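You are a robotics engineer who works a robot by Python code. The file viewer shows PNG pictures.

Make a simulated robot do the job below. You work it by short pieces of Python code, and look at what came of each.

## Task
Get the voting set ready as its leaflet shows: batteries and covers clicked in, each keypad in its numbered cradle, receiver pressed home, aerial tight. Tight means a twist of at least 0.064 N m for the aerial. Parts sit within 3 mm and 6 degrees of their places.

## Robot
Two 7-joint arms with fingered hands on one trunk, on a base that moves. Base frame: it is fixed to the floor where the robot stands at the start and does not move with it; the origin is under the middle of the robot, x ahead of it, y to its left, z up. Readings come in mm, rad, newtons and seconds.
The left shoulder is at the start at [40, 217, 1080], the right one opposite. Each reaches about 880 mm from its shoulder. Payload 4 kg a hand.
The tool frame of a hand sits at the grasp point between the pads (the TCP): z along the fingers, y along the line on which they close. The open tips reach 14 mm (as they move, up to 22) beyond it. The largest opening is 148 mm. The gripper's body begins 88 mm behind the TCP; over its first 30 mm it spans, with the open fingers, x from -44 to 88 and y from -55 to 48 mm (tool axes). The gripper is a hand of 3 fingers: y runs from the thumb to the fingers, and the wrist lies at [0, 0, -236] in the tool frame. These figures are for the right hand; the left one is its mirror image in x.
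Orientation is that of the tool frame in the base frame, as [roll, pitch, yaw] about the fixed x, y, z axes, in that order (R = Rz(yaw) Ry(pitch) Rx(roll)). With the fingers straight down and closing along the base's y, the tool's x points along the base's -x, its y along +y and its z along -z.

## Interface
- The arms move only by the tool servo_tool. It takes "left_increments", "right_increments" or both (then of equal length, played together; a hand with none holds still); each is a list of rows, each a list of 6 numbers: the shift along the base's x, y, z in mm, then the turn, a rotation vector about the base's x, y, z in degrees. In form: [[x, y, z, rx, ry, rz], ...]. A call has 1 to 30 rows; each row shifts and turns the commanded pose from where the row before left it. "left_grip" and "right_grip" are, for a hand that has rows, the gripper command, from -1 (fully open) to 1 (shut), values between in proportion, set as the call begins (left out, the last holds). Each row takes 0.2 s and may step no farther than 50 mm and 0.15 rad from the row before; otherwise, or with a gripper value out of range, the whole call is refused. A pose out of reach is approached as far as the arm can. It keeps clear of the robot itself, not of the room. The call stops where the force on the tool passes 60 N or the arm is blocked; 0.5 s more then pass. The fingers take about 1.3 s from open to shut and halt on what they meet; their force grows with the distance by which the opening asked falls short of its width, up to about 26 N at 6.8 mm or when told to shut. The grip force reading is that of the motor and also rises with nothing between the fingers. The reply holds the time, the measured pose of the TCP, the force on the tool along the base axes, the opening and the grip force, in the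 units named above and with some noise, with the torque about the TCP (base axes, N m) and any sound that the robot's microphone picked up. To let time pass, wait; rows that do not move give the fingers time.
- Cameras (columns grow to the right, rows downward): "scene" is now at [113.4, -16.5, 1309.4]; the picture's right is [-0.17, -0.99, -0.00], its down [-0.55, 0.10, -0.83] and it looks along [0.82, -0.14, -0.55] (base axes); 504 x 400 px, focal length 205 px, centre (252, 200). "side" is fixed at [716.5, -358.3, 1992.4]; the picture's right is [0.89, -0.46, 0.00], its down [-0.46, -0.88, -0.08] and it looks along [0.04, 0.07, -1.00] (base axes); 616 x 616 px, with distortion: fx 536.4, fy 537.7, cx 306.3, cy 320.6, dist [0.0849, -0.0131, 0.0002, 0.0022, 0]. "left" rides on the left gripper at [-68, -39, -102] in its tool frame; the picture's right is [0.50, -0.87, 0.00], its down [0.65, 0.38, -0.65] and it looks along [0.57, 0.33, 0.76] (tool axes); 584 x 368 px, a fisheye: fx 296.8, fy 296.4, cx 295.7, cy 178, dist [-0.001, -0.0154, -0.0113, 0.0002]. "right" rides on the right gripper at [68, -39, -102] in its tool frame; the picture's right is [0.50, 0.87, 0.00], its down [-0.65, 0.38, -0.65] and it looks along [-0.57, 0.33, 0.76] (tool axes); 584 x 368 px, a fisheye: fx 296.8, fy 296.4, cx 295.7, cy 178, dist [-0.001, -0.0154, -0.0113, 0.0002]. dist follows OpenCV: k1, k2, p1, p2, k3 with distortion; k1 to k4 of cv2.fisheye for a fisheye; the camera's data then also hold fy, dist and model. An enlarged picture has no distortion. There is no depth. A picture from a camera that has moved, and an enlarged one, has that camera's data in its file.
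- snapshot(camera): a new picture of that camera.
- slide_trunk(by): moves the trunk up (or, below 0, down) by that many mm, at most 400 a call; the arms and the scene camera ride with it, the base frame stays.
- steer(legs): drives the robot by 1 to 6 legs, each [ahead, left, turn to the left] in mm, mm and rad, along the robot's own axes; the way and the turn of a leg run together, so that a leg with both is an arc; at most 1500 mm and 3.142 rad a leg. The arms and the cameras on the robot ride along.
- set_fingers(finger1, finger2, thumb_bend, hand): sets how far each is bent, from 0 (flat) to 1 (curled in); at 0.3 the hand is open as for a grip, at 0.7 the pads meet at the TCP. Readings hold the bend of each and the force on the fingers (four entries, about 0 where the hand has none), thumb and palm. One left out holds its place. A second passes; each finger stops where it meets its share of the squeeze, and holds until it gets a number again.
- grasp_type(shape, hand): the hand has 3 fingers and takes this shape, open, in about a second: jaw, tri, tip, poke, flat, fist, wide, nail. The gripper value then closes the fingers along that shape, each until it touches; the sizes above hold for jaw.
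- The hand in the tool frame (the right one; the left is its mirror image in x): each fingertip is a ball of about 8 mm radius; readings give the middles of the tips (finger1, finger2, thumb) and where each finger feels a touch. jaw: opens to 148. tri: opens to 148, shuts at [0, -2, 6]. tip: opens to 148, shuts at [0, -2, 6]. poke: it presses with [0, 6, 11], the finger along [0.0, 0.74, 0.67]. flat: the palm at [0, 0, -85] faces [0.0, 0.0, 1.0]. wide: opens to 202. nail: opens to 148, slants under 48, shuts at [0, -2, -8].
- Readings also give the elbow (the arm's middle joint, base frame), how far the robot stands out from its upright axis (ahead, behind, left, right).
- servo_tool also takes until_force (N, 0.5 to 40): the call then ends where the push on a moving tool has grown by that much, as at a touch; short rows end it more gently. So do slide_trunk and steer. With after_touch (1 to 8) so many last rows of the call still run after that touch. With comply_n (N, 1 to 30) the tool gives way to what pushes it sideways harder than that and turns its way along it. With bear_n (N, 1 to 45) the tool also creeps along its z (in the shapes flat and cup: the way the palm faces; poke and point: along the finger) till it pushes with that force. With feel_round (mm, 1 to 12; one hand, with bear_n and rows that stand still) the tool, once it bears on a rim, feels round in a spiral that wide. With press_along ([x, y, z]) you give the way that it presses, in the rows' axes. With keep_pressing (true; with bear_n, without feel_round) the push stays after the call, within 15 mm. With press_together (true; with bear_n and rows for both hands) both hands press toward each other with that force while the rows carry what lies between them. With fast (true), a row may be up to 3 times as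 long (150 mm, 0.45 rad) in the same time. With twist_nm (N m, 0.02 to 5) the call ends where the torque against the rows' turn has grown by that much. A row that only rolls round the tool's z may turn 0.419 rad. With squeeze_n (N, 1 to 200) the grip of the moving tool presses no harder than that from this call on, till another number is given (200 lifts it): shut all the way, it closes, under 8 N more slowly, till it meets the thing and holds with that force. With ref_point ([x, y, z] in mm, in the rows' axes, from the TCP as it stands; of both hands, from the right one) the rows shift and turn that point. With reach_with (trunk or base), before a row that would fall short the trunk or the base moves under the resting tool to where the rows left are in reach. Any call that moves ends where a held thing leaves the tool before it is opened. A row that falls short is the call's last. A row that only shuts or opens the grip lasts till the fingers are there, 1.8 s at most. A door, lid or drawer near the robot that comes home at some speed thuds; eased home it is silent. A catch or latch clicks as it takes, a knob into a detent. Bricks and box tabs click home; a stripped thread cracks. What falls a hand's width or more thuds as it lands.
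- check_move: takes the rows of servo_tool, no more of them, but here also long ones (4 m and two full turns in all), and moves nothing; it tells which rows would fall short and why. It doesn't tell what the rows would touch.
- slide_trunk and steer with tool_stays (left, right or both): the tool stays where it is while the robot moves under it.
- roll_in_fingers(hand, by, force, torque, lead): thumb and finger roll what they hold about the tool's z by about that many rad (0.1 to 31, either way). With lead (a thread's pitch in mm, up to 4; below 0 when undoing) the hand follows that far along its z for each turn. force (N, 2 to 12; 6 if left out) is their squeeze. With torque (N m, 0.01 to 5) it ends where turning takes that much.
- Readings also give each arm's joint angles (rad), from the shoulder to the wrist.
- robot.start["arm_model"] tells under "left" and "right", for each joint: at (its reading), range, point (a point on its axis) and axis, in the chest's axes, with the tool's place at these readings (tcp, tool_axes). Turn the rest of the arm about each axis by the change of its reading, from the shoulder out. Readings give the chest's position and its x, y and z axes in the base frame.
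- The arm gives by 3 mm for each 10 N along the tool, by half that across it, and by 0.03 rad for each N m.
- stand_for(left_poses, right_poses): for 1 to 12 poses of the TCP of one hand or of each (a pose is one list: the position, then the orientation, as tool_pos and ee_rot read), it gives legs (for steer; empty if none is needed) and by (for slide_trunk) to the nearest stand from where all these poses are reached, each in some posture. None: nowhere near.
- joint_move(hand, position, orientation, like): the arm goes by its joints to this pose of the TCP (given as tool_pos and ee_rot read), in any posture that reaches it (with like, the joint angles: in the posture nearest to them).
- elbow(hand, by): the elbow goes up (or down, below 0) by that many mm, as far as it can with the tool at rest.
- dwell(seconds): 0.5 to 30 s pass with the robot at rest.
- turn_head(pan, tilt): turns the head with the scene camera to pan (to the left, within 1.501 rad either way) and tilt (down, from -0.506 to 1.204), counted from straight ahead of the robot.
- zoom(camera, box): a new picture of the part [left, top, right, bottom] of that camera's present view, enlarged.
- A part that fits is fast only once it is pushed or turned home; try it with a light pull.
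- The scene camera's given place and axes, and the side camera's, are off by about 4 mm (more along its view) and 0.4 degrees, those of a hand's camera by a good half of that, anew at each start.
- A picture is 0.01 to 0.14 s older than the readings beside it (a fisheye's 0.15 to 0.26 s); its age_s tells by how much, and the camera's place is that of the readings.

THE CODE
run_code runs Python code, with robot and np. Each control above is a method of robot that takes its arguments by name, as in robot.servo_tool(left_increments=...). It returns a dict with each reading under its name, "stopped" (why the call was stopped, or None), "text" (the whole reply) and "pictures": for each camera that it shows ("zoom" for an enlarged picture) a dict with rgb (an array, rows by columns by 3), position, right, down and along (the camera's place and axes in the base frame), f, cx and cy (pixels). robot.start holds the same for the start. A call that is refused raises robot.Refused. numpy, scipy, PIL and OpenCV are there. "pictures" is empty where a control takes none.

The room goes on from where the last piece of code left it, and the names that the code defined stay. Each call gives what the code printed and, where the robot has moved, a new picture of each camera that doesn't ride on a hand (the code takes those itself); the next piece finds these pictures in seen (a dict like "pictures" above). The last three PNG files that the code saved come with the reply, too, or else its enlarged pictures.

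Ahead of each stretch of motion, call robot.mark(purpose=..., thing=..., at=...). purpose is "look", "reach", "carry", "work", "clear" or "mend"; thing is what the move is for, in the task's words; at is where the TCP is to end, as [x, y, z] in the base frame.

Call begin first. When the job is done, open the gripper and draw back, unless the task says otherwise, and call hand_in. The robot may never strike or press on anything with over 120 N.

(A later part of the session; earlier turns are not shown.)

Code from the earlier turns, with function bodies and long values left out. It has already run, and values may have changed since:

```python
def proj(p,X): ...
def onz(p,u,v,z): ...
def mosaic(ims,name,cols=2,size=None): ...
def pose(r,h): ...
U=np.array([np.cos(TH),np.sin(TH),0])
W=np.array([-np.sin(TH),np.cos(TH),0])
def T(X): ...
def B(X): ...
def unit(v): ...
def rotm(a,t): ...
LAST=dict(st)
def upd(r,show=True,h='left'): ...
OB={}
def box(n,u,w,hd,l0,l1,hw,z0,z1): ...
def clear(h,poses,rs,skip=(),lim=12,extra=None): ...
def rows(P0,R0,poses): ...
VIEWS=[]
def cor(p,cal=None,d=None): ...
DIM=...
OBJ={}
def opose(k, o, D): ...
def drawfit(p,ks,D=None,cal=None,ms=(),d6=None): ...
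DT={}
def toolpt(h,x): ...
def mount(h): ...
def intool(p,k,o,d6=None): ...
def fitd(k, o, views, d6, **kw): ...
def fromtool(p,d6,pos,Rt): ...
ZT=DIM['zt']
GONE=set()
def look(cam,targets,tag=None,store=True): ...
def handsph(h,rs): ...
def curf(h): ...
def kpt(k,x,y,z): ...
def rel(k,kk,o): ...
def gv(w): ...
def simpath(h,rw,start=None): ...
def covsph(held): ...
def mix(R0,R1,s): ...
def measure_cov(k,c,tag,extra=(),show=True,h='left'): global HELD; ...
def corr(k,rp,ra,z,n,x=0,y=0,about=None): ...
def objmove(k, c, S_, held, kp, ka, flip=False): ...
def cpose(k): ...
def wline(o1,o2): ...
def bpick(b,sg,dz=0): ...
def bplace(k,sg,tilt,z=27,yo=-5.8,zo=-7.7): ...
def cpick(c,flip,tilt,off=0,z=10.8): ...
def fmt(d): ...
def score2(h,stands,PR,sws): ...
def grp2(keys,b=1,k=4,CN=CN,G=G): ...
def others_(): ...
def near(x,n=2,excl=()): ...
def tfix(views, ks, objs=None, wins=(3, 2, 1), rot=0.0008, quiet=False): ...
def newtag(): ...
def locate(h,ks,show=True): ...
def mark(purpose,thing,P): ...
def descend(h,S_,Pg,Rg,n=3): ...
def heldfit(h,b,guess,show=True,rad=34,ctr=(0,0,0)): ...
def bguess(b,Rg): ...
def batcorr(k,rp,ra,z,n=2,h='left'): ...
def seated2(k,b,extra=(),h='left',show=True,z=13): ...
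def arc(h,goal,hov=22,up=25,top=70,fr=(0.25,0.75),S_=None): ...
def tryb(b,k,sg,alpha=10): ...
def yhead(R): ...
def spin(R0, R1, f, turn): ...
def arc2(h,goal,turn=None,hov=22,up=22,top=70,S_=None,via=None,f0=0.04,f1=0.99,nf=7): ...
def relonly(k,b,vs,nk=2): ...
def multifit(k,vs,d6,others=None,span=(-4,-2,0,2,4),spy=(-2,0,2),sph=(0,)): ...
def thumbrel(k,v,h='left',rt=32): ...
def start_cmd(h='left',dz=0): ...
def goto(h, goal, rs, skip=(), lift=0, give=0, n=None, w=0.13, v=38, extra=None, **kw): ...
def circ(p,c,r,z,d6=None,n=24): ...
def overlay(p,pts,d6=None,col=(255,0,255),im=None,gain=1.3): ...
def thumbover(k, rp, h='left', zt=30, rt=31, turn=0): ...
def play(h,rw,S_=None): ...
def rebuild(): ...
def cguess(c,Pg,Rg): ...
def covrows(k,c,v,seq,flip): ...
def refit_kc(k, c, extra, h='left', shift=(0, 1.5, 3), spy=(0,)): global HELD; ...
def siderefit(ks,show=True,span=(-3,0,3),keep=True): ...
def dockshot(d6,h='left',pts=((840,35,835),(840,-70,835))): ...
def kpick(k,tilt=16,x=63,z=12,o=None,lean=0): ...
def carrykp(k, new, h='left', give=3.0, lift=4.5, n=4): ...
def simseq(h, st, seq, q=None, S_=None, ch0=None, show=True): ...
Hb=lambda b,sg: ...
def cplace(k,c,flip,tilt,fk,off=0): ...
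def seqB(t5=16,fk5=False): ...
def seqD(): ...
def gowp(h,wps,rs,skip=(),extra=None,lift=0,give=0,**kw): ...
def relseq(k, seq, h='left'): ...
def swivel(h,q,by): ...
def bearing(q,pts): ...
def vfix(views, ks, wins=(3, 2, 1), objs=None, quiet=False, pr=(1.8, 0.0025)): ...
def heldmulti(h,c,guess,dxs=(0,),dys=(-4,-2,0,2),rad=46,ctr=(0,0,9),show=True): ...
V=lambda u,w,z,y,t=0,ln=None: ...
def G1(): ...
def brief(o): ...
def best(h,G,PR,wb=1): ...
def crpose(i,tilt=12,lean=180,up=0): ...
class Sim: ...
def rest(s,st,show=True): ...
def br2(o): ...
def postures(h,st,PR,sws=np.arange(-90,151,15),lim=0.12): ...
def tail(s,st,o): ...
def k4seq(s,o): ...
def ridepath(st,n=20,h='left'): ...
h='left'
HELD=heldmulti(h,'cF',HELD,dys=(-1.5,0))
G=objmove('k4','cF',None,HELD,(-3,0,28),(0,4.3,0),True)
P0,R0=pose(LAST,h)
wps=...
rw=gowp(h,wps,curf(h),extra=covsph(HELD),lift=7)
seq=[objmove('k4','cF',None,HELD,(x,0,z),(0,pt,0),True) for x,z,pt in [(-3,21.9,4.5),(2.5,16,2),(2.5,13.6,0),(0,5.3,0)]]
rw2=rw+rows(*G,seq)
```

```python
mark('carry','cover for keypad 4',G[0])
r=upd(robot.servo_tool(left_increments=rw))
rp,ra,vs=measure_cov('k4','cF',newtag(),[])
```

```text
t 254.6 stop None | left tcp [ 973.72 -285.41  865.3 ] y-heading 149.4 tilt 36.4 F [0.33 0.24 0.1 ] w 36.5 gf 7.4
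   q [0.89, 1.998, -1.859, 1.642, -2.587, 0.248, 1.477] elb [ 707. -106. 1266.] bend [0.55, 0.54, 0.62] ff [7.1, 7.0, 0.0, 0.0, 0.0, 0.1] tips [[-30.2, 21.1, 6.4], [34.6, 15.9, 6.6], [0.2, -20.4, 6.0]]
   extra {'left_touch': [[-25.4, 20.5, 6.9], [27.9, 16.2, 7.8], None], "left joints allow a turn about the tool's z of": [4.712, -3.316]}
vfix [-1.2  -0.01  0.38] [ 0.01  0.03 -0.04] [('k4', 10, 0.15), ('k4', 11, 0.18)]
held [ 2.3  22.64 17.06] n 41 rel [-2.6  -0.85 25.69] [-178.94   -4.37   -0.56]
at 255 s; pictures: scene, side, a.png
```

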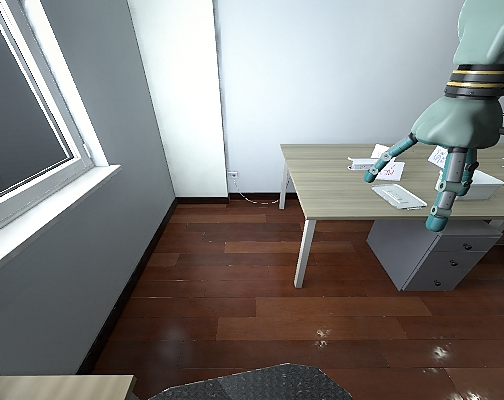

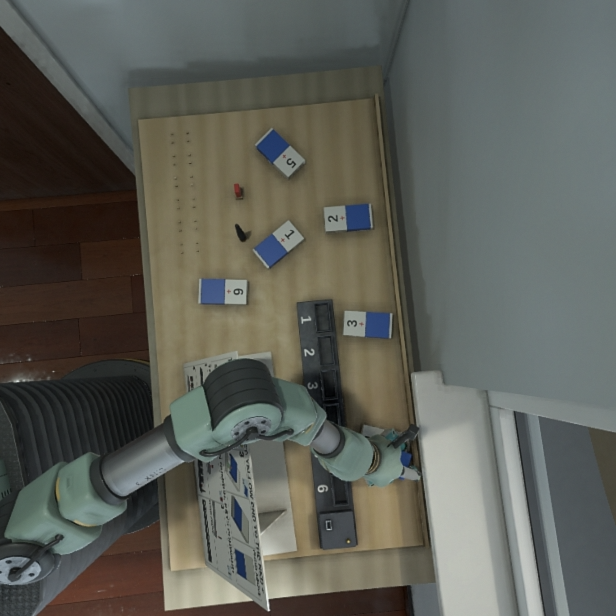

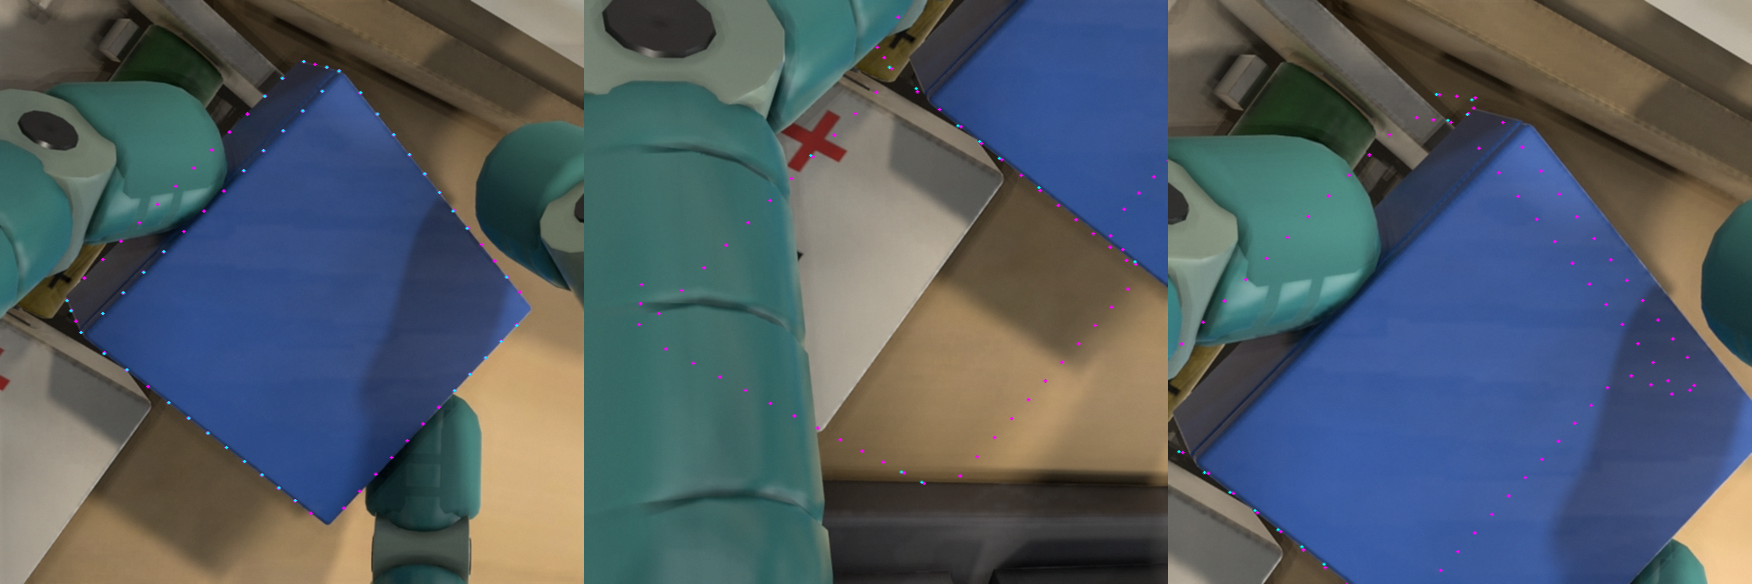

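```python
v=vs[1]; c1=onz(cor(v,None,np.zeros(6)),(418,178),ZT+22.5) if False else None
```

```text
at 255 s; pictures: none, as the robot has not moved
```

```python
v=cor(vs[1]); c1=T(onz(v,418,178,ZT+22.5)); c2=T(onz(v,237,430,ZT+22.5)); print(c1,c2,np.linalg.norm(c2-c1))
ax=unit((c2-c1)[:2]); hd=np.degrees(np.arctan2(ax[1],ax[0])); nl=np.array([-ax[1],ax[0]])
for sg in (1,-1): print(hd,c1[:2]-ax*26-sg*nl*27)
o=np.r_[c1[:2]-ax*26-nl*27,hd%360]; K4OLD=OBJ['k4'].copy(); OBJ['k4']=o; rebuild()
tag=newtag(); vs,full=look(h,[('held',toolpt(h,HELD[0]+HELD[1]@[0,0,9]),44),('k4',kpt('k4',45,0,20),45),('k4',kpt('k4',-12,0,10),45)],tag); DT[tag]=np.zeros(6)
oc=fromtool(vs[0],None,*HELD)
n,ok,ms1=multifit('k4',vs[1:3],np.zeros(6),others={'cF':oc},span=(-2,0,2),spy=(-2,0,2),sph=(-2,0,2)); print(n,ok)
mosaic([drawfit(p,{'k4':ok},ms=ms1) for p in vs[1:3]]+[full],'a.png',cols=3)
```

```text
[ 939.32 -267.26  834.27] [ 896.05 -253.65  834.27] 45.36544072024548
162.55255837544595 [ 972.22 -249.29]
162.55255837544595 [ 956.03 -300.81]
42 [ 972.21 -250.24  162.36]
at 255 s; pictures: a.png
```

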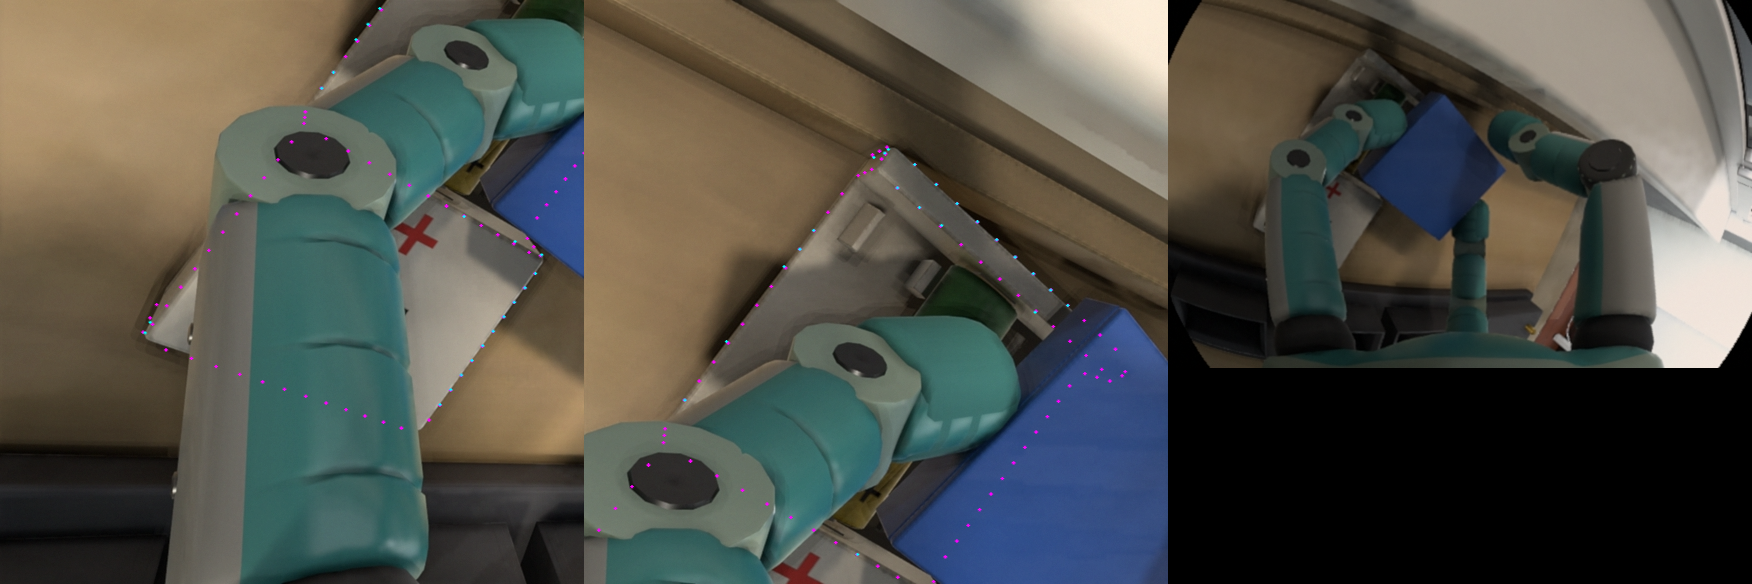

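```python
OBJ['k4']=ok; rebuild()
for rt in (20.4,17,14,12):
    rs=[curf(h)[0],curf(h)[1],(rt,6)]
    S=handsph(h,rs)[20:25]; hgt=((S[:,:3]-HELD[0])@HELD[1][:,2]-16.9-S[:,3]).min()
    print(rt,'over cover %.1f'%hgt,[fmt(clear(h,[objmove('k4','cF',None,HELD,(x,0,z),(0,pt,0),True)],rs,lim=14,skip=('k4','table'))) for x,z,pt in [(-3,28,4.3),(-3,21.9,4.5),(2.5,16,2),(0,13.6,0),(0,5.3,0)]])
```

```text
20.4 over cover 7.3 [{'sill': 0.0}, {'sill': -0.2}, {'sill': 2.8}, {'rail': 13.4, 'sill': -1.6}, {'rail': 10.9, 'sill': -2.3}]
17 over cover 5.5 [{'sill': 2.4}, {'sill': 2.2}, {'sill': 4.8}, {'rail': 13.4, 'sill': -0.0}, {'rail': 9.7, 'sill': -0.1}]
14 over cover 3.9 [{'sill': 4.3}, {'sill': 3.8}, {'sill': 6.2}, {'rail': 13.4, 'sill': 1.8}, {'rail': 9.0, 'sill': 1.8}]
12 over cover 2.8 [{'sill': 5.5}, {'sill': 5.1}, {'sill': 7.2}, {'rail': 13.4, 'sill': 3.1}, {'rail': 8.9, 'sill': 3.1}]
at 255 s; pictures: none, as the robot has not moved
```

```python
vv,full=look(h,[('sill',(1010,-255,850),50),('sill2',(1012,-310,860),50)],newtag())
ims=[]
for p in vv+[full]:
    im=None
    for (u_,z_,col) in [(1012,851,(255,0,0)),(1012,877,(0,255,0)),(1003.5,830.5,(0,0,255)),(1012.5,830.5,(0,255,255)),(1003.5,ZT,(255,255,0))]:
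        im=overlay(p,np.array([B([u_,w_,z_]) for w_ in np.arange(-400,-100,4.)]),col=col,im=im,gain=1.0)
    ims.append(im)
from PIL import Image
Hh=max(i.shape[0] for i in ims); Image.fromarray(np.hstack([np.pad(i,((0,Hh-i.shape[0]),(0,0),(0,0))) for i in ims])).save('a.png'); print(T(full['position']),[i.shape for i in ims])
print([ (v_['name'],v_['t']) for v_ in VIEWS[-30:]])
```

```text
[ 981.41 -214.29  972.51] [(584, 584, 3), (584, 584, 3), (368, 584, 3)]
[('held', 226.2), ('held', 227.1), ('k4', 234.8), ('sock', 234.8), ('stud', 234.8), ('cr6', 234.8), ('held', 236.8), ('k4', 236.8), ('k4', 236.8), ('held', 237.8), ('k4', 237.8), ('k4', 237.8), ('b', 241.0), ('k4', 241.0), ('k4', 241.0), ('b', 242.8), ('k4', 242.8), ('k4', 242.8), ('cF', 247.8), ('cF', 249.5), ('held', 251.2), ('held', 252.1), ('held', 254.6), ('k4', 254.6), ('k4', 254.6), ('held', 254.6), ('k4', 254.6), ('k4', 254.6), ('sill', 254.6), ('sill2', 254.6)]
at 255 s; pictures: a.png
```

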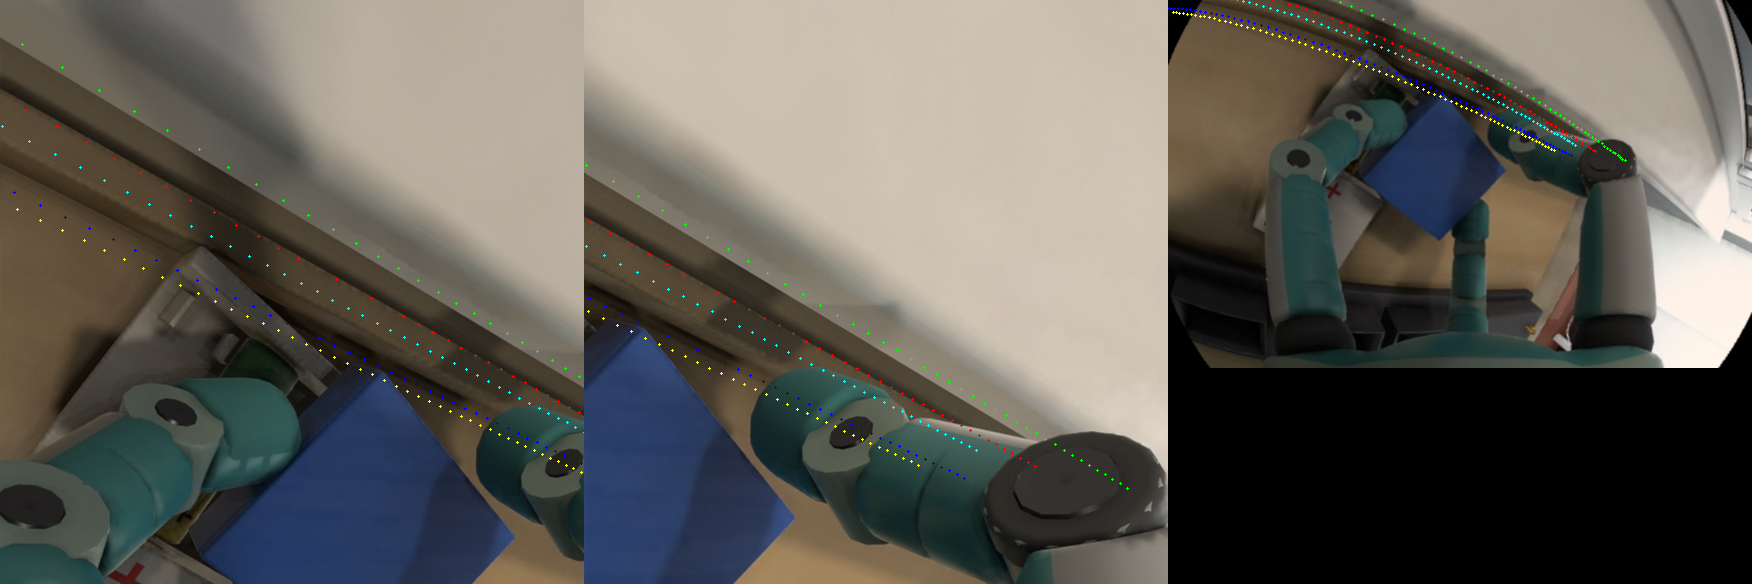

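```python
p=cor(vv[0])
for nm,px in [('rail base',(100,210)),('rail topfront',(100,185)),('rail topback',(100,143)),('sill low',(100,104)),('sill top',(100,25))]:
    print(nm,[T(onz(p,*px,z_)).round(1)[[0,2]].tolist() for z_ in (ZT,830.5,851,864,877,890)])
sv,_=look('side',[('sill',(1012,-170,860),45)],newtag()); q=sv[0]; im=None
for (u_,z_,col) in [(1012,877,(0,255,0)),(1019,877,(255,0,0)),(1010,830.5,(0,0,255)),(1010,ZT,(255,255,0))]:
    im=overlay(q,np.array([B([u_,w_,z_]) for w_ in np.arange(-400,-100,4.)]),col=col,im=im,gain=1.0)
Image.fromarray(im).save('a.png'); print(T(q['position']))
ps=[v_ for v_ in VIEWS if v_['t']==234.8]; print([(v_['name'],T(v_['position']).round()) for v_ in ps])
```

```text
rail base [[1010.5, 811.8], [1007.3, 830.5], [1003.8, 851.0], [1001.6, 864.0], [999.4, 877.0], [997.2, 890.0]]
rail topfront [[1015.1, 811.8], [1011.4, 830.5], [1007.3, 851.0], [1004.7, 864.0], [1002.1, 877.0], [999.5, 890.0]]
rail topback [[1022.6, 811.8], [1018.0, 830.5], [1012.9, 851.0], [1009.8, 864.0], [1006.6, 877.0], [1003.4, 890.0]]
sill low [[1029.3, 811.8], [1023.9, 830.5], [1018.1, 851.0], [1014.3, 864.0], [1010.6, 877.0], [1006.9, 890.0]]
sill top [[1042.4, 811.8], [1035.5, 830.5], [1028.0, 851.0], [1023.2, 864.0], [1018.4, 877.0], [1013.7, 890.0]]
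[ 798.44  -65.2  1992.4 ]
[('k4', array([ 862., -313., 1003.])), ('sock', array([ 862., -313., 1003.])), ('stud', array([ 862., -313., 1003.])), ('cr6', array([ 862., -313., 1003.]))]
at 255 s; pictures: a.png
```

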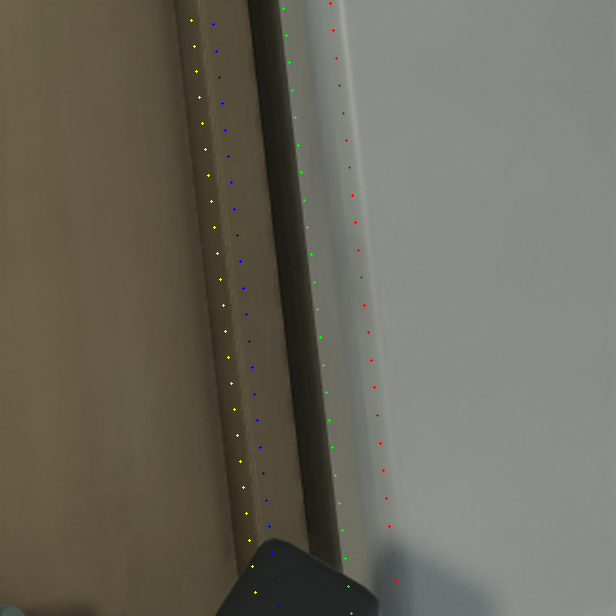

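```python
_rb2=rebuild
def rebuild():
    _rb2(); OB['sill']=(np.array([1117.,-704,864]),np.array([100.,600,13]),np.eye(3)); box('rail',1013,30,0,-4.5,4.5,480,ZT,830.5)
rebuild()
mark('mend','cover for keypad 4',objmove('k4','cF',None,HELD,(-3,0,28),(0,4.3,0),True)[0])
r=upd(robot.set_fingers(thumb_bend=.66,hand='left'))
HELD=heldmulti(h,'cF',HELD,dys=(0,),show=False)
G=objmove('k4','cF',None,HELD,(-3,0,28),(0,4.3,0),True); P0,R0=pose(LAST,h); print(T(G[0]),yhead(G[1]))
wps=[(P0+(G[0]-P0)*.15+[0,0,6],mix(R0,G[1],0.15)),(P0+(G[0]-P0)*.8+[0,0,4],mix(R0,G[1],0.8)),G]
rw=gowp(h,wps,curf(h),extra=covsph(HELD),v=16,w=0.09); print(np.array(rw).round(1))
```

```text
t 255.5 stop None | left tcp [ 973.55 -285.26  865.2 ] y-heading 149.4 tilt 36.4 F [-0.26 -0.43  0.6 ] w 26.2 gf 6.3
   q [0.894, 1.998, -1.861, 1.642, -2.588, 0.25, 1.477] elb [ 707. -106. 1266.] bend [0.57, 0.54, 0.66] ff [6.5, 6.3, 0.1, 0.0, 0.1, 0.0] tips [[-31.2, 11.6, 5.9], [34.0, 16.8, 7.4], [1.1, -14.2, 6.4]]
   extra {'left_mean force': [-0.06, -0.05, -0.37], 'left_touch': [[-25.4, 12.1, 6.0], [28.4, 16.0, 7.4], None], 'right_mean force': [-0.02, -0.13, 0.04]}
held [ 1.65 20.5  15.08] [-0.09 -0.88  0.46] n 7 [ 966.62 -282.9   841.21  -24.4    -8.66    6.02]
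[ 984.96 -251.31  863.27] 159.97162348945895
5 rows; clear {'sill': (5.0, 14, 23), 'k4h': (8.6, 14, 36), 'k4e': (8.2, 14, 42)}
  chk: every row is in reach
  sim: q end [ 0.66  1.98 -1.82  1.52 -2.35 -0.03  1.63] max err 0.0 elbow end [ 718. -125. 1284.] w range -125.0 -104.0 zmin 1273.0 leaf 125
[[ 1.9  2.2  4.3 -0.1  0.6  0.5]
 [ 6.4  7.5  1.  -0.4  2.1  1.8]
 [ 6.7  7.8 -1.6 -0.4  2.   1.7]
 [ 6.3  7.4 -3.4 -0.4  2.   1.7]
 [ 1.9  2.2 -2.2 -0.1  0.6  0.5]]
at 256 s; pictures: scene, side, 979_zoom.png
```

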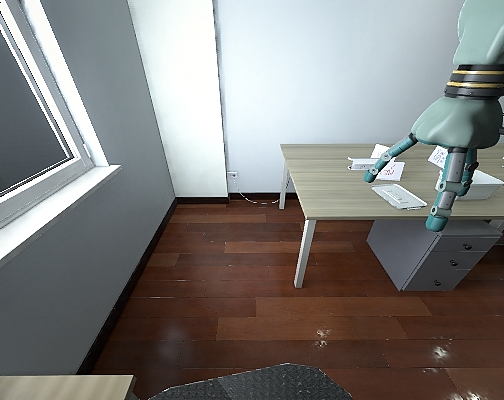

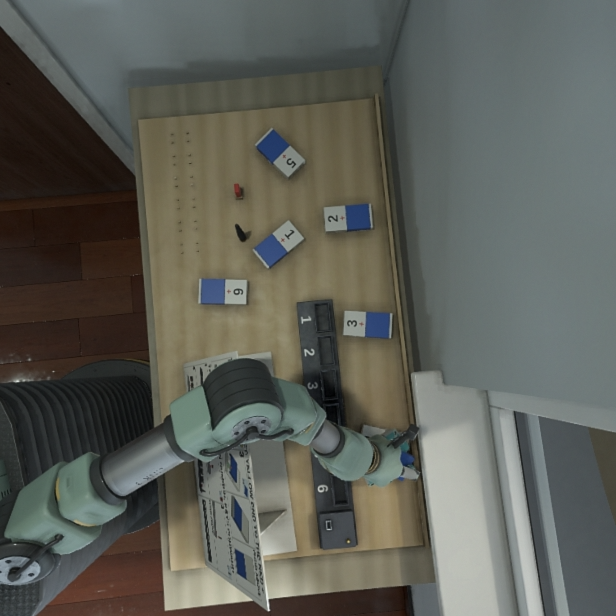

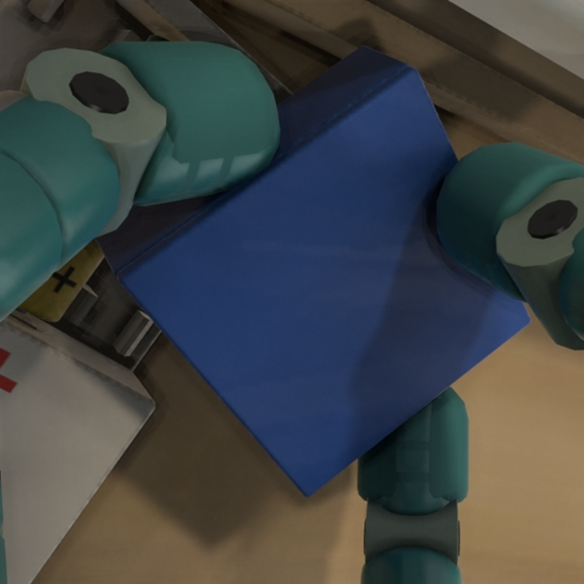

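```python
def heldwide(h,c,guess,dys=(-8,-5,-2),yaws=(-12,-8,-4),pits=(-6,0,6),rad=46):
    tag=newtag(); vs,full=look(h,[('held',toolpt(h,guess[0]+guess[1]@np.array([0,0,9.])),rad)],tag); res=[]
    for dy in dys:
        for yw in yaws:
            for pt in pits:
                ctr=guess[0]+guess[1]@[0,0,11.]; R=rotm(np.array([0,0,1.]),np.radians(yw))@rotm(np.array([1.,0,0]),np.radians(pt))@guess[1]
                o0=fromtool(vs[0],None,ctr+[0,dy,0]-R@[0,0,11.],R)
                try: o,ms=fitd(c,o0,vs,np.zeros(6),wins=(3,1.5,1,0.6),prior=[4,4,3,4,4,4],quiet=True)
                except Exception: continue
                res.append((len(ms[0]['S']) if ms else 0,o,ms))
    res.sort(key=lambda x:-x[0]); print([x[0] for x in res]); n,o,ms=res[0]; H=intool(vs[0],c,o); print('held',H[0],H[1].round(3),n,o)
    mosaic([drawfit(vs[0],{c:o},ms=ms),full],'a.png'); return H
H0=(np.array([2.3,22.64,17.06]),np.array([[-0.06,-1,-0.02],[-0.85,0.06,-0.53],[0.53,-0.02,-0.85]])); u_,s_,vt=np.linalg.svd(H0[1]); H0=(H0[0],u_@vt)
HELD=heldwide(h,'cF',H0,dys=(-7,-4),yaws=(4,9,14,-9),pits=(-5,0,5))
```

```text
[30, 30, 29, 29, 29, 29, 28, 28, 28, 27, 27, 27, 27, 27, 27, 26, 24, 23, 9, 9, 8, 7, 7, 6]
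held [-0.53 17.46 16.61] [[ 0.08 -0.99  0.08]
 [-0.86 -0.11 -0.5 ]
 [ 0.5  -0.03 -0.86]] 30 [ 970.6  -282.66  841.83  -34.3    -5.92    6.29]
at 256 s; pictures: a.png
```

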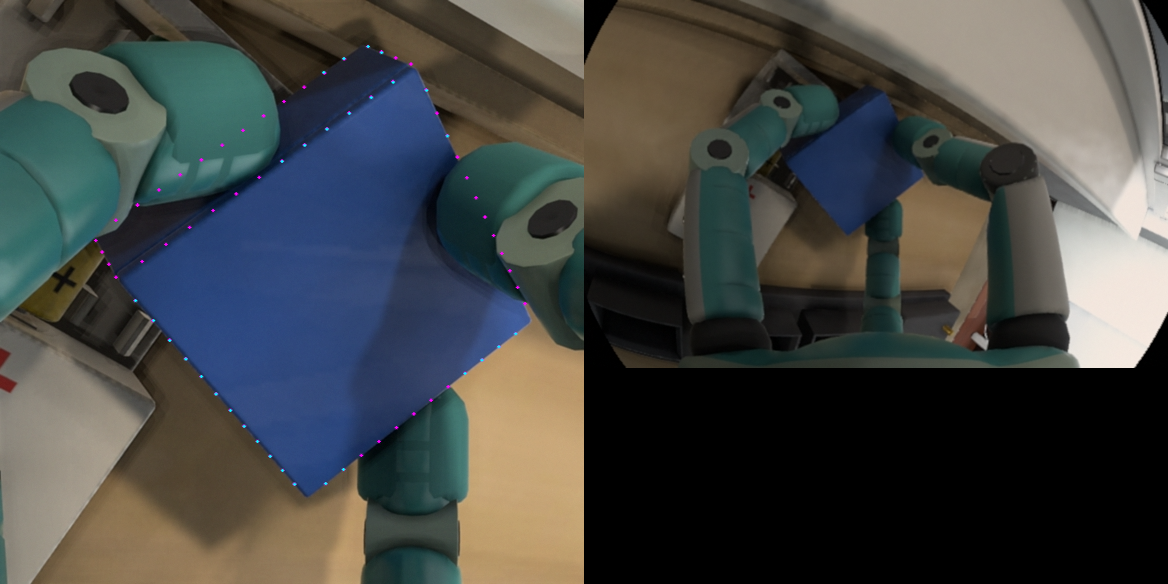

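```python
G=objmove('k4','cF',None,HELD,(-3,0,28),(0,4.3,0),True); P0,R0=pose(LAST,h); print(T(G[0]),yhead(G[1]),np.degrees(np.arccos(-G[1][2,2])))
wps=[(P0+(G[0]-P0)*.12+[0,0,5],mix(R0,G[1],0.12)),(P0+(G[0]-P0)*.8+[0,0,3],mix(R0,G[1],0.8)),G]
rw=gowp(h,wps,curf(h),extra=covsph(HELD),v=16,w=0.09); print(np.array(rw).round(1))
def tipsph(h):
    return np.array([(*t,8.5) for t in LAST[h+'_fingertips']])
for x,z,pt in [(-3,28,4.3),(-3,21.9,4.5),(2.5,16,2),(0,13.6,0),(0,5.3,0)]:
    print(x,z,fmt(clear(h,[objmove('k4','cF',None,HELD,(x,0,z),(0,pt,0),True)],curf(h),lim=14,extra=tipsph(h))))
seq=[objmove('k4','cF',None,HELD,(x,0,z),(0,pt,0),True) for x,z,pt in [(-3,21.9,4.5),(2.5,16,2),(2.5,13.6,0),(0,5.3,0)]]
print(robot.check_move(left_increments=rw+rows(*G,seq))['text'][:300]); simpath(h,rw+rows(*G,seq))
```

```text
[ 980.37 -250.89  863.28] 169.97768552221888 34.53353959787826
6 rows; clear {'sill': (9.4, 17, 23), 'k4h': (8.6, 17, 36), 'k4e': (8.2, 17, 42)}
  chk: every row is in reach
  sim: q end [ 0.88  2.01 -1.87  1.62 -2.45  0.29  1.61] max err 0.0 elbow end [ 709.  -99. 1271.] w range -102.0 -99.0 zmin 1271.0 leaf 124
[[ 2.   3.1  4.6 -0.3  0.6  1.7]
 [ 3.7  5.7 -0.2 -0.6  1.1  3.2]
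 [ 4.4  6.7 -1.1 -0.7  1.3  3.7]
 [ 4.4  6.7 -1.6 -0.7  1.3  3.7]
 [ 3.1  4.7 -2.1 -0.5  0.9  2.6]
 [ 1.5  2.4 -1.6 -0.2  0.5  1.3]]
-3 28 {'sill': 9.4, 'k4h': 13.1}
-3 21.9 {'sill': 8.6, 'k4h': 9.0, 'k4p1': 10.9}
2.5 16 {'sill': 11.0, 'k4h': 2.4, 'k4e': 11.8, 'k4f': 10.5, 'k4p1': 4.3}
0 13.6 {'sill': 7.0, 'table': 13.0, 'k4h': 3.6, 'k4e': 7.7, 'k4f': 8.4, 'k4p1': 4.2}
0 5.3 {'rail': 9.8, 'sill': 7.0, 'table': 4.7, 'k4h': 1.9, 'k4e': -0.1, 'k4f': 0.2, 'k4p1': 0.9, 'k4p2': 7.5}
every row is in reach
left fingertips at the last pose, as now bent (base frame): [[826.0, -570.0, 827.0], [785.0, -621.0, 828.0], [828.0, -608.0, 842.0]]
  sim: q end [ 0.68  1.94 -1.81  1.55 -2.26  0.17  1.59] max err 0.0 elbow end [ 724. -132. 1270.] w range -132.0 -97.0 zmin 1264.0 leaf 121
at 256 s; pictures: scene, side
```

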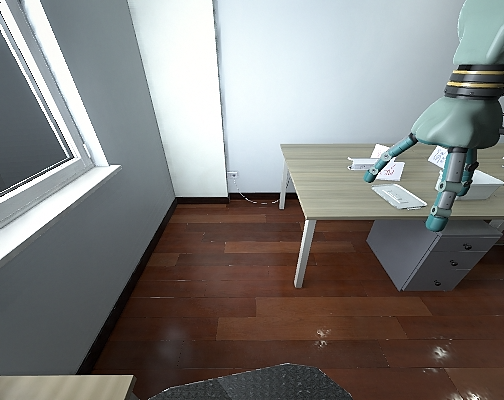

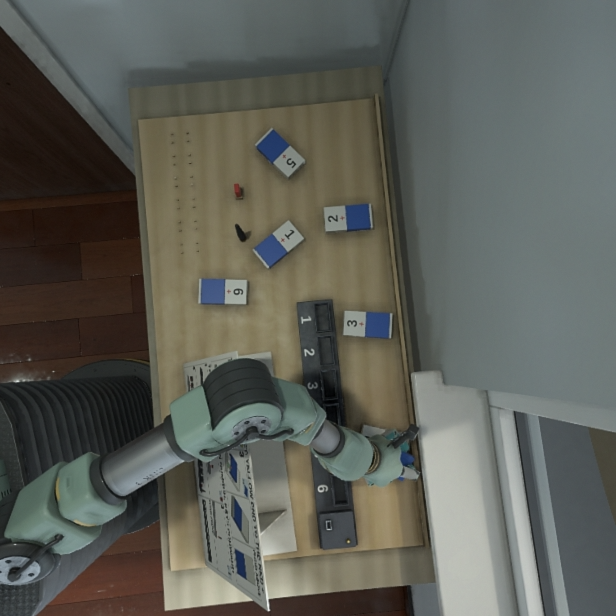

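```python
mark('carry','cover for keypad 4',G[0])
r=upd(robot.servo_tool(left_increments=rw))
rp,ra,vs=measure_cov('k4','cF',newtag(),[])
```

```text
t 257.2 stop None | left tcp [ 980.16 -252.64  864.  ] y-heading 169.9 tilt 34.4 F [ 0.59  0.13 -0.6 ] w 26.2 gf 6.0
   q [0.901, 2.014, -1.883, 1.618, -2.421, 0.295, 1.574] elb [ 703.  -97. 1270.] bend [0.57, 0.54, 0.66] ff [6.5, 6.3, 0.0, 0.0, 0.0, 0.1] tips [[-31.2, 11.6, 5.9], [34.0, 16.8, 7.4], [1.1, -14.2, 6.4]]
   extra {'left_touch': [[-25.9, 11.5, 5.8], [27.6, 15.8, 7.1], None], "left joints allow a turn about the tool's z of": [5.061, -2.967]}
vfix [-0.6   1.02 -2.71] [ 0.04  0.   -0.13] [('k4', 16, 0.08), ('k4', 7, 0.1)]
held [ 0.68 18.47 17.14] n 31 rel [-1.56  1.65 30.05] [-178.4    -5.29   -1.64]
at 257 s; pictures: scene, side, a.png
```

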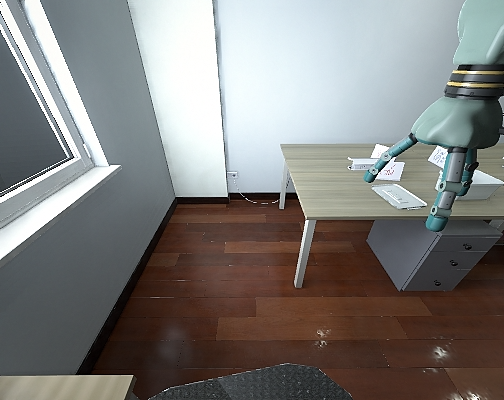

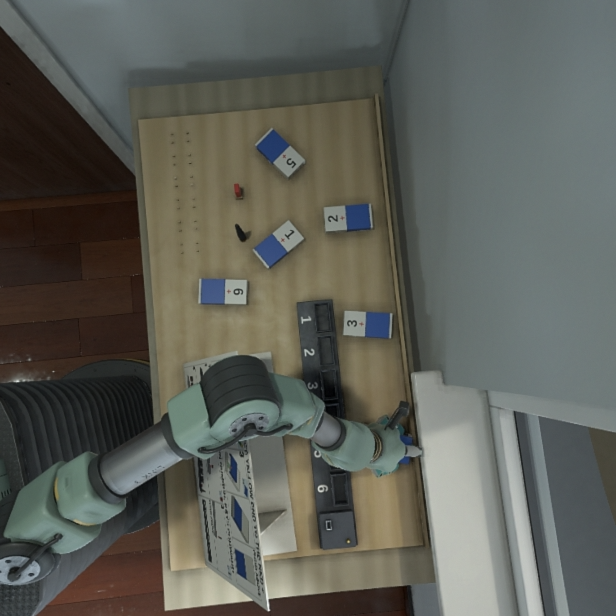

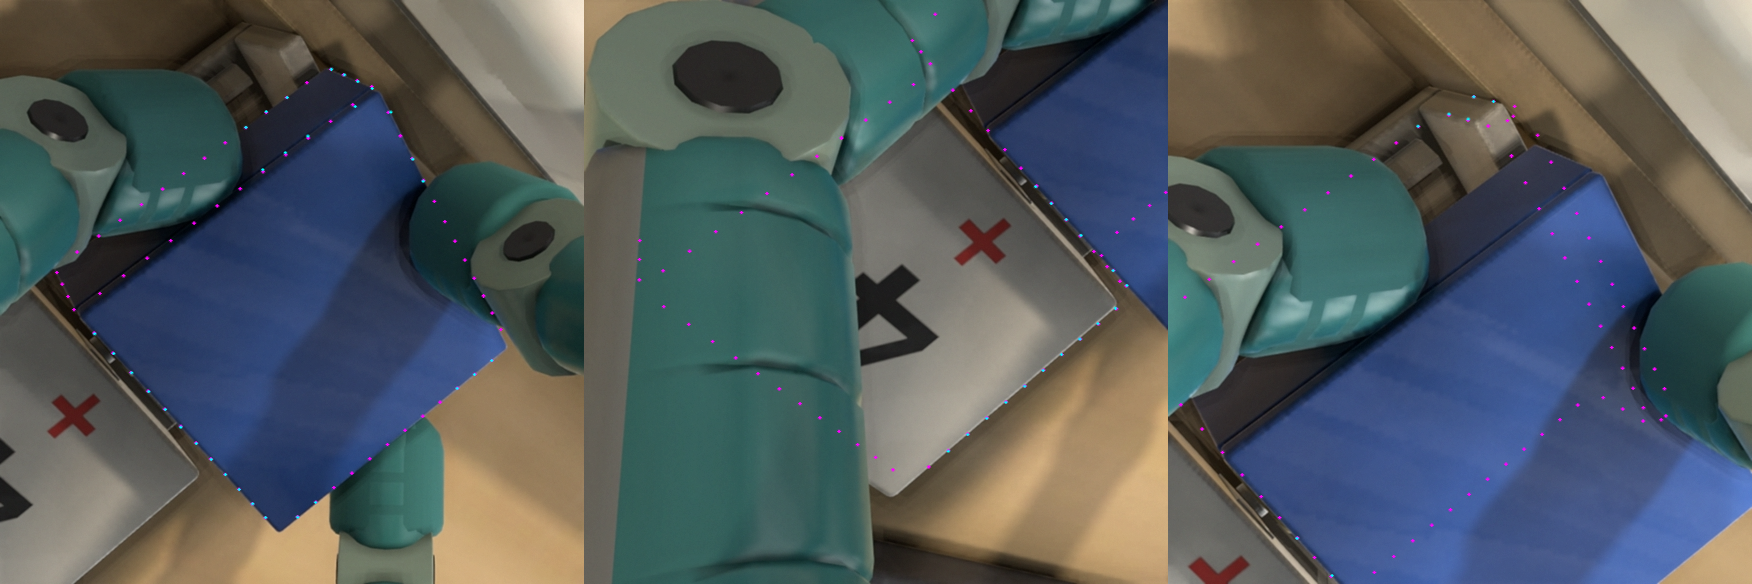

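```python
tag=newtag(); vs,full=look(h,[('held',toolpt(h,HELD[0]+HELD[1]@[0,0,9]),44),('k4',kpt('k4',48,8,20),42),('k4',kpt('k4',-25,-20,12),24),('k4',kpt('k4',26,5,20),26)],tag); DT[tag]=np.zeros(6)
oc=fromtool(vs[0],None,*HELD)
n,ok,ms1=multifit('k4',vs[1:4],np.zeros(6),others={'cF':oc},span=(-1,1,3,5),spy=(-3,-1,1,3),sph=(-1.5,0,1.5)); print(n,ok,OBJ['k4'])
mosaic([drawfit(p,{'k4':ok},ms=ms1) for p in vs[1:4]],'a.png',cols=3)
```

```text
44 [ 972.05 -249.05  163.4 ] [ 972.21 -250.24  162.36]
at 257 s; pictures: a.png
```

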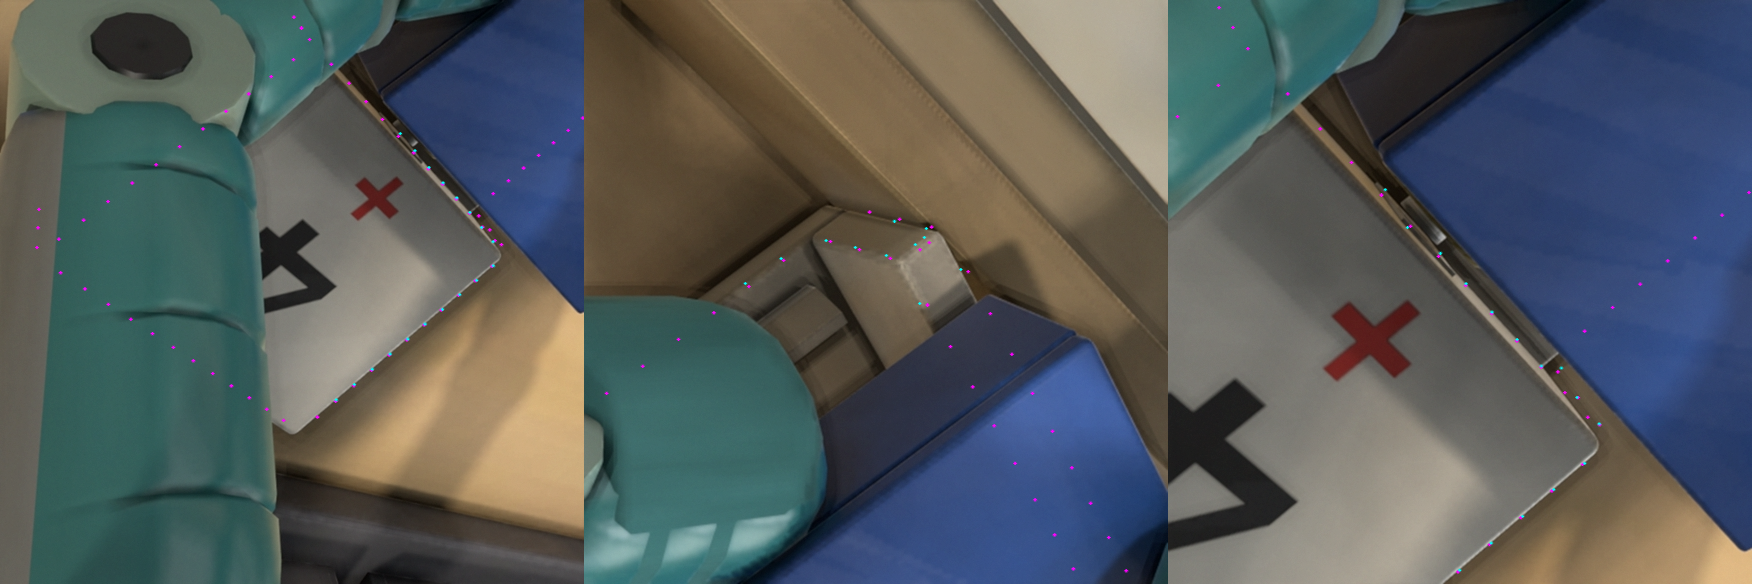

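```python
from scipy.optimize import least_squares
obs=[(1,(26,27,22.5),(503,256)),(1,(73,27,22.5),(291,437)),(2,(-31,-27,22.5),(356,229)),(2,(-26,-27,22.5),(313,258)),(2,(-31,-27,0),(245,205)),(2,(-26,-27,4.7),(226,238)),(3,(26,27,22.5),(436,449))]
def res(x):
    Pk,Rk=opose('k4',x[:3],DIM); out=[]
    for i,X,px in obs:
        q=cor(vs[i]); dist=np.linalg.norm(Pk+Rk@np.array(X,float)-q['position']); out+=list((proj(q,[Pk+Rk@np.array(X,float)+[0,0,x[3]]])[0]-px)*dist/q['f'])
    return out
s_=least_squares(res,np.r_[OBJ['k4'],0]); print(s_.x,np.round(s_.fun,2))
```

```text
[ 971.34 -248.35  162.82    0.53] [-0.02  0.19  0.09 -0.07  0.32 -0.06 -0.03  0.47  0.01 -0.4  -0.24  0.   -0.14 -0.13]
at 257 s; pictures: none, as the robot has not moved
```

```python
OBJ['k4']=s_.x[:3].copy(); rebuild()
HA=heldwide(h,'cF',HELD,dys=(-1,0,1),yaws=(-1,1),pits=(-2,2))
def touchfix(H,h='left'):
    t=LAST[h+'_touch']; mid=(np.array(t[0])+np.array(t[1]))/2; e=H[1][:,1]@(mid-H[0]); m,Rm=mount(h); d=unit(H[0]+H[1]@[0,0,12.]-m); print('lateral miss %.2f'%e, 'contact in part',H[1].T@(mid-H[0]))
    return (H[0]+d*e/(d@H[1][:,1]),H[1])
HB=touchfix(HA); print(HB[0])
for H in (HA,HB): print(rel('k4','cF',fromtool(vs[0],None,*H)))
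```

```text
[29, 29, 28, 28, 28, 27, 27, 25, 25, 23, 23, 20]
held [ 0.72 18.49 17.21] [[ 0.05 -1.    0.05]
 [-0.87 -0.07 -0.48]
 [ 0.49 -0.01 -0.87]] 29 [ 974.44 -253.96  839.59  -15.84   -5.32   -1.95]
lateral miss 0.36 contact in part [-1.    0.36 11.76]
[ 0.39 18.24 16.69]
(array([-4.62,  4.44, 27.83]), array([-178.66,   -5.32,   -1.95]))
(array([-4.5 ,  4.06, 28.38]), array([-178.66,   -5.32,   -1.95]))
at 257 s; pictures: a.png
```

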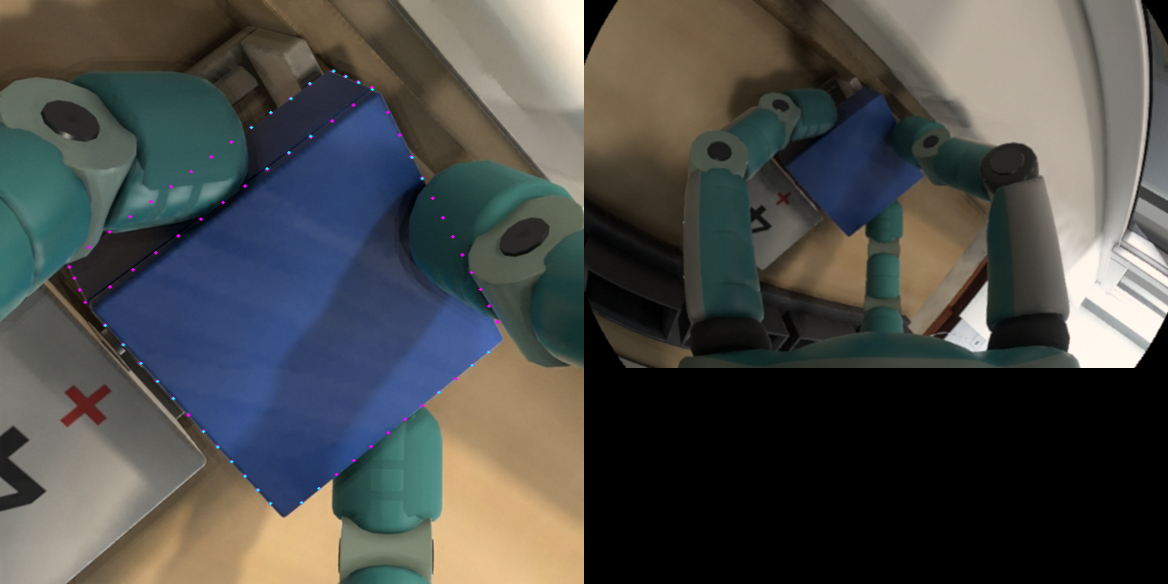

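```python
H1=(np.array([-0.53,17.46,16.61]),None)
vh=[v_ for v_ in VIEWS if v_['name']=='held' and v_['t']==255.5][-1]
o_=np.array([970.6,-282.66,841.83,-34.3,-5.92,6.29]); o_,ms_=fitd('cF',o_,[vh],np.zeros(6),wins=(1,0.6),prior=[4]*6,quiet=True); H1=intool(vh,'cF',o_); print(H1[0],H1[1].round(3)); H1f=touchfix(H1); print(H1f[0])
v=[v_ for v_ in VIEWS if v_['name']=='held'][-1]
obs=[((25.64,26.98,16.83),(374,89)),((25.64,-26.98,16.83),(504,339)),((-25.64,-26.98,16.83),(283,519)),((-25.64,26.98,16.83),(91,305)),((25.64,26.98,0),(334,68))]
def res(x):
    Po,Ro=opose('cF',x,DIM); q=cor(v); return np.concatenate([(proj(q,[Po+Ro@np.array(X)])[0]-px)*140/q['f'] for X,px in obs])
s2=least_squares(res,fromtool(v,None,*H1)); H2=intool(v,'cF',s2.x); print(H2[0],H2[1].round(3),s2.fun.round(2)); H2f=touchfix(H2)
for H in (H1,H1f,H2,H2f): print(rel('k4','cF',fromtool(v,None,*H)))
mosaic([drawfit(v,{'cF':fromtool(v,None,*H)}) for H in (H1,H2)],'a.png')
```

```text
[-0.59 17.46 16.56] [[ 0.08 -0.99  0.08]
 [-0.86 -0.11 -0.5 ]
 [ 0.51 -0.03 -0.86]]
lateral miss -0.72 contact in part [-1.71 -0.72 10.74]
[ 0.06 17.94 17.58]
[ 1.16 18.72 17.65] [[ 0.06 -1.    0.05]
 [-0.87 -0.08 -0.49]
 [ 0.49 -0.02 -0.87]] [ 0.62  0.06  0.2  -0.05  0.12 -0.25 -0.32 -0.13 -0.59  0.36]
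lateral miss 0.88 contact in part [-1.17  0.88 12.21]
(array([-5.  ,  3.01, 28.83]), array([179.69,  -4.15,   0.04]))
(array([-5.23,  3.74, 27.78]), array([179.69,  -4.15,   0.04]))
(array([-4.72,  4.91, 27.38]), array([-179.04,   -4.79,   -1.6 ]))
(array([-4.44,  4.  , 28.69]), array([-179.04,   -4.79,   -1.6 ]))
at 257 s; pictures: a.png
```

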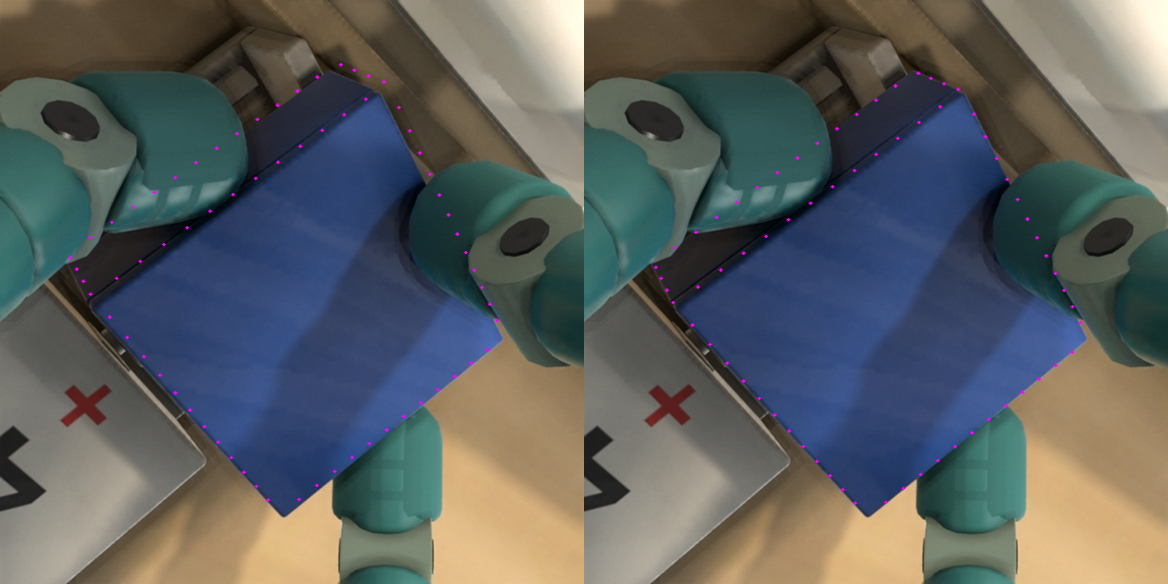

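```python
HELD=((HB[0]+H2f[0])/2,mix(HB[1],H2f[1],.5)); DT[v['tag']]=np.zeros(6)
rw=covrows('k4','cF',v,[(-3.5,0,26.5,4.6),(-3,0,21.9,4.5)],True); print(np.array(rw).round(2))
r=upd(robot.servo_tool(left_increments=rw,until_force=3))
tag=newtag(); vs,full=look(h,[('held',toolpt(h,HELD[0]+HELD[1]@[0,0,9]),44),('k4',kpt('k4',48,8,20),42),('k4',kpt('k4',-25,-20,12),24),('k4',kpt('k4',26,5,20),30)],tag); DT[tag]=np.zeros(6)
oc=fromtool(vs[0],None,*HELD); print(rel('k4','cF',oc))
mosaic([drawfit(p,{'k4':OBJ['k4'],'cF':oc}) for p in vs],'a.png',cols=2)
```

```text
[[ 1.45  2.95 -2.01  1.67 -0.75 -1.  ]
 [-0.36  0.29 -4.61  0.06  0.08  0.  ]]
t 258.1 stop None | left tcp [ 980.97 -248.22  857.5 ] y-heading 168.1 tilt 33.8 F [-0.    0.54  0.9 ] w 26.2 gf 6.3
   q [0.885, 1.998, -1.888, 1.606, -2.423, 0.295, 1.557] elb [ 708. -103. 1268.] bend [0.57, 0.54, 0.66] ff [6.2, 6.4, 0.0, 0.0, 0.3, 0.1] tips [[-31.2, 11.6, 5.9], [34.0, 16.8, 7.4], [1.1, -14.2, 6.4]]
   extra {'left_touch': [[-25.9, 11.7, 5.7], [28.0, 16.3, 6.3], None], "left joints allow a turn about the tool's z of": [5.061, -3.142]}
(array([-2.98, -0.19, 21.41]), array([-179.9 ,   -4.37,   -0.03]))
at 258 s; pictures: scene, side, a.png
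```

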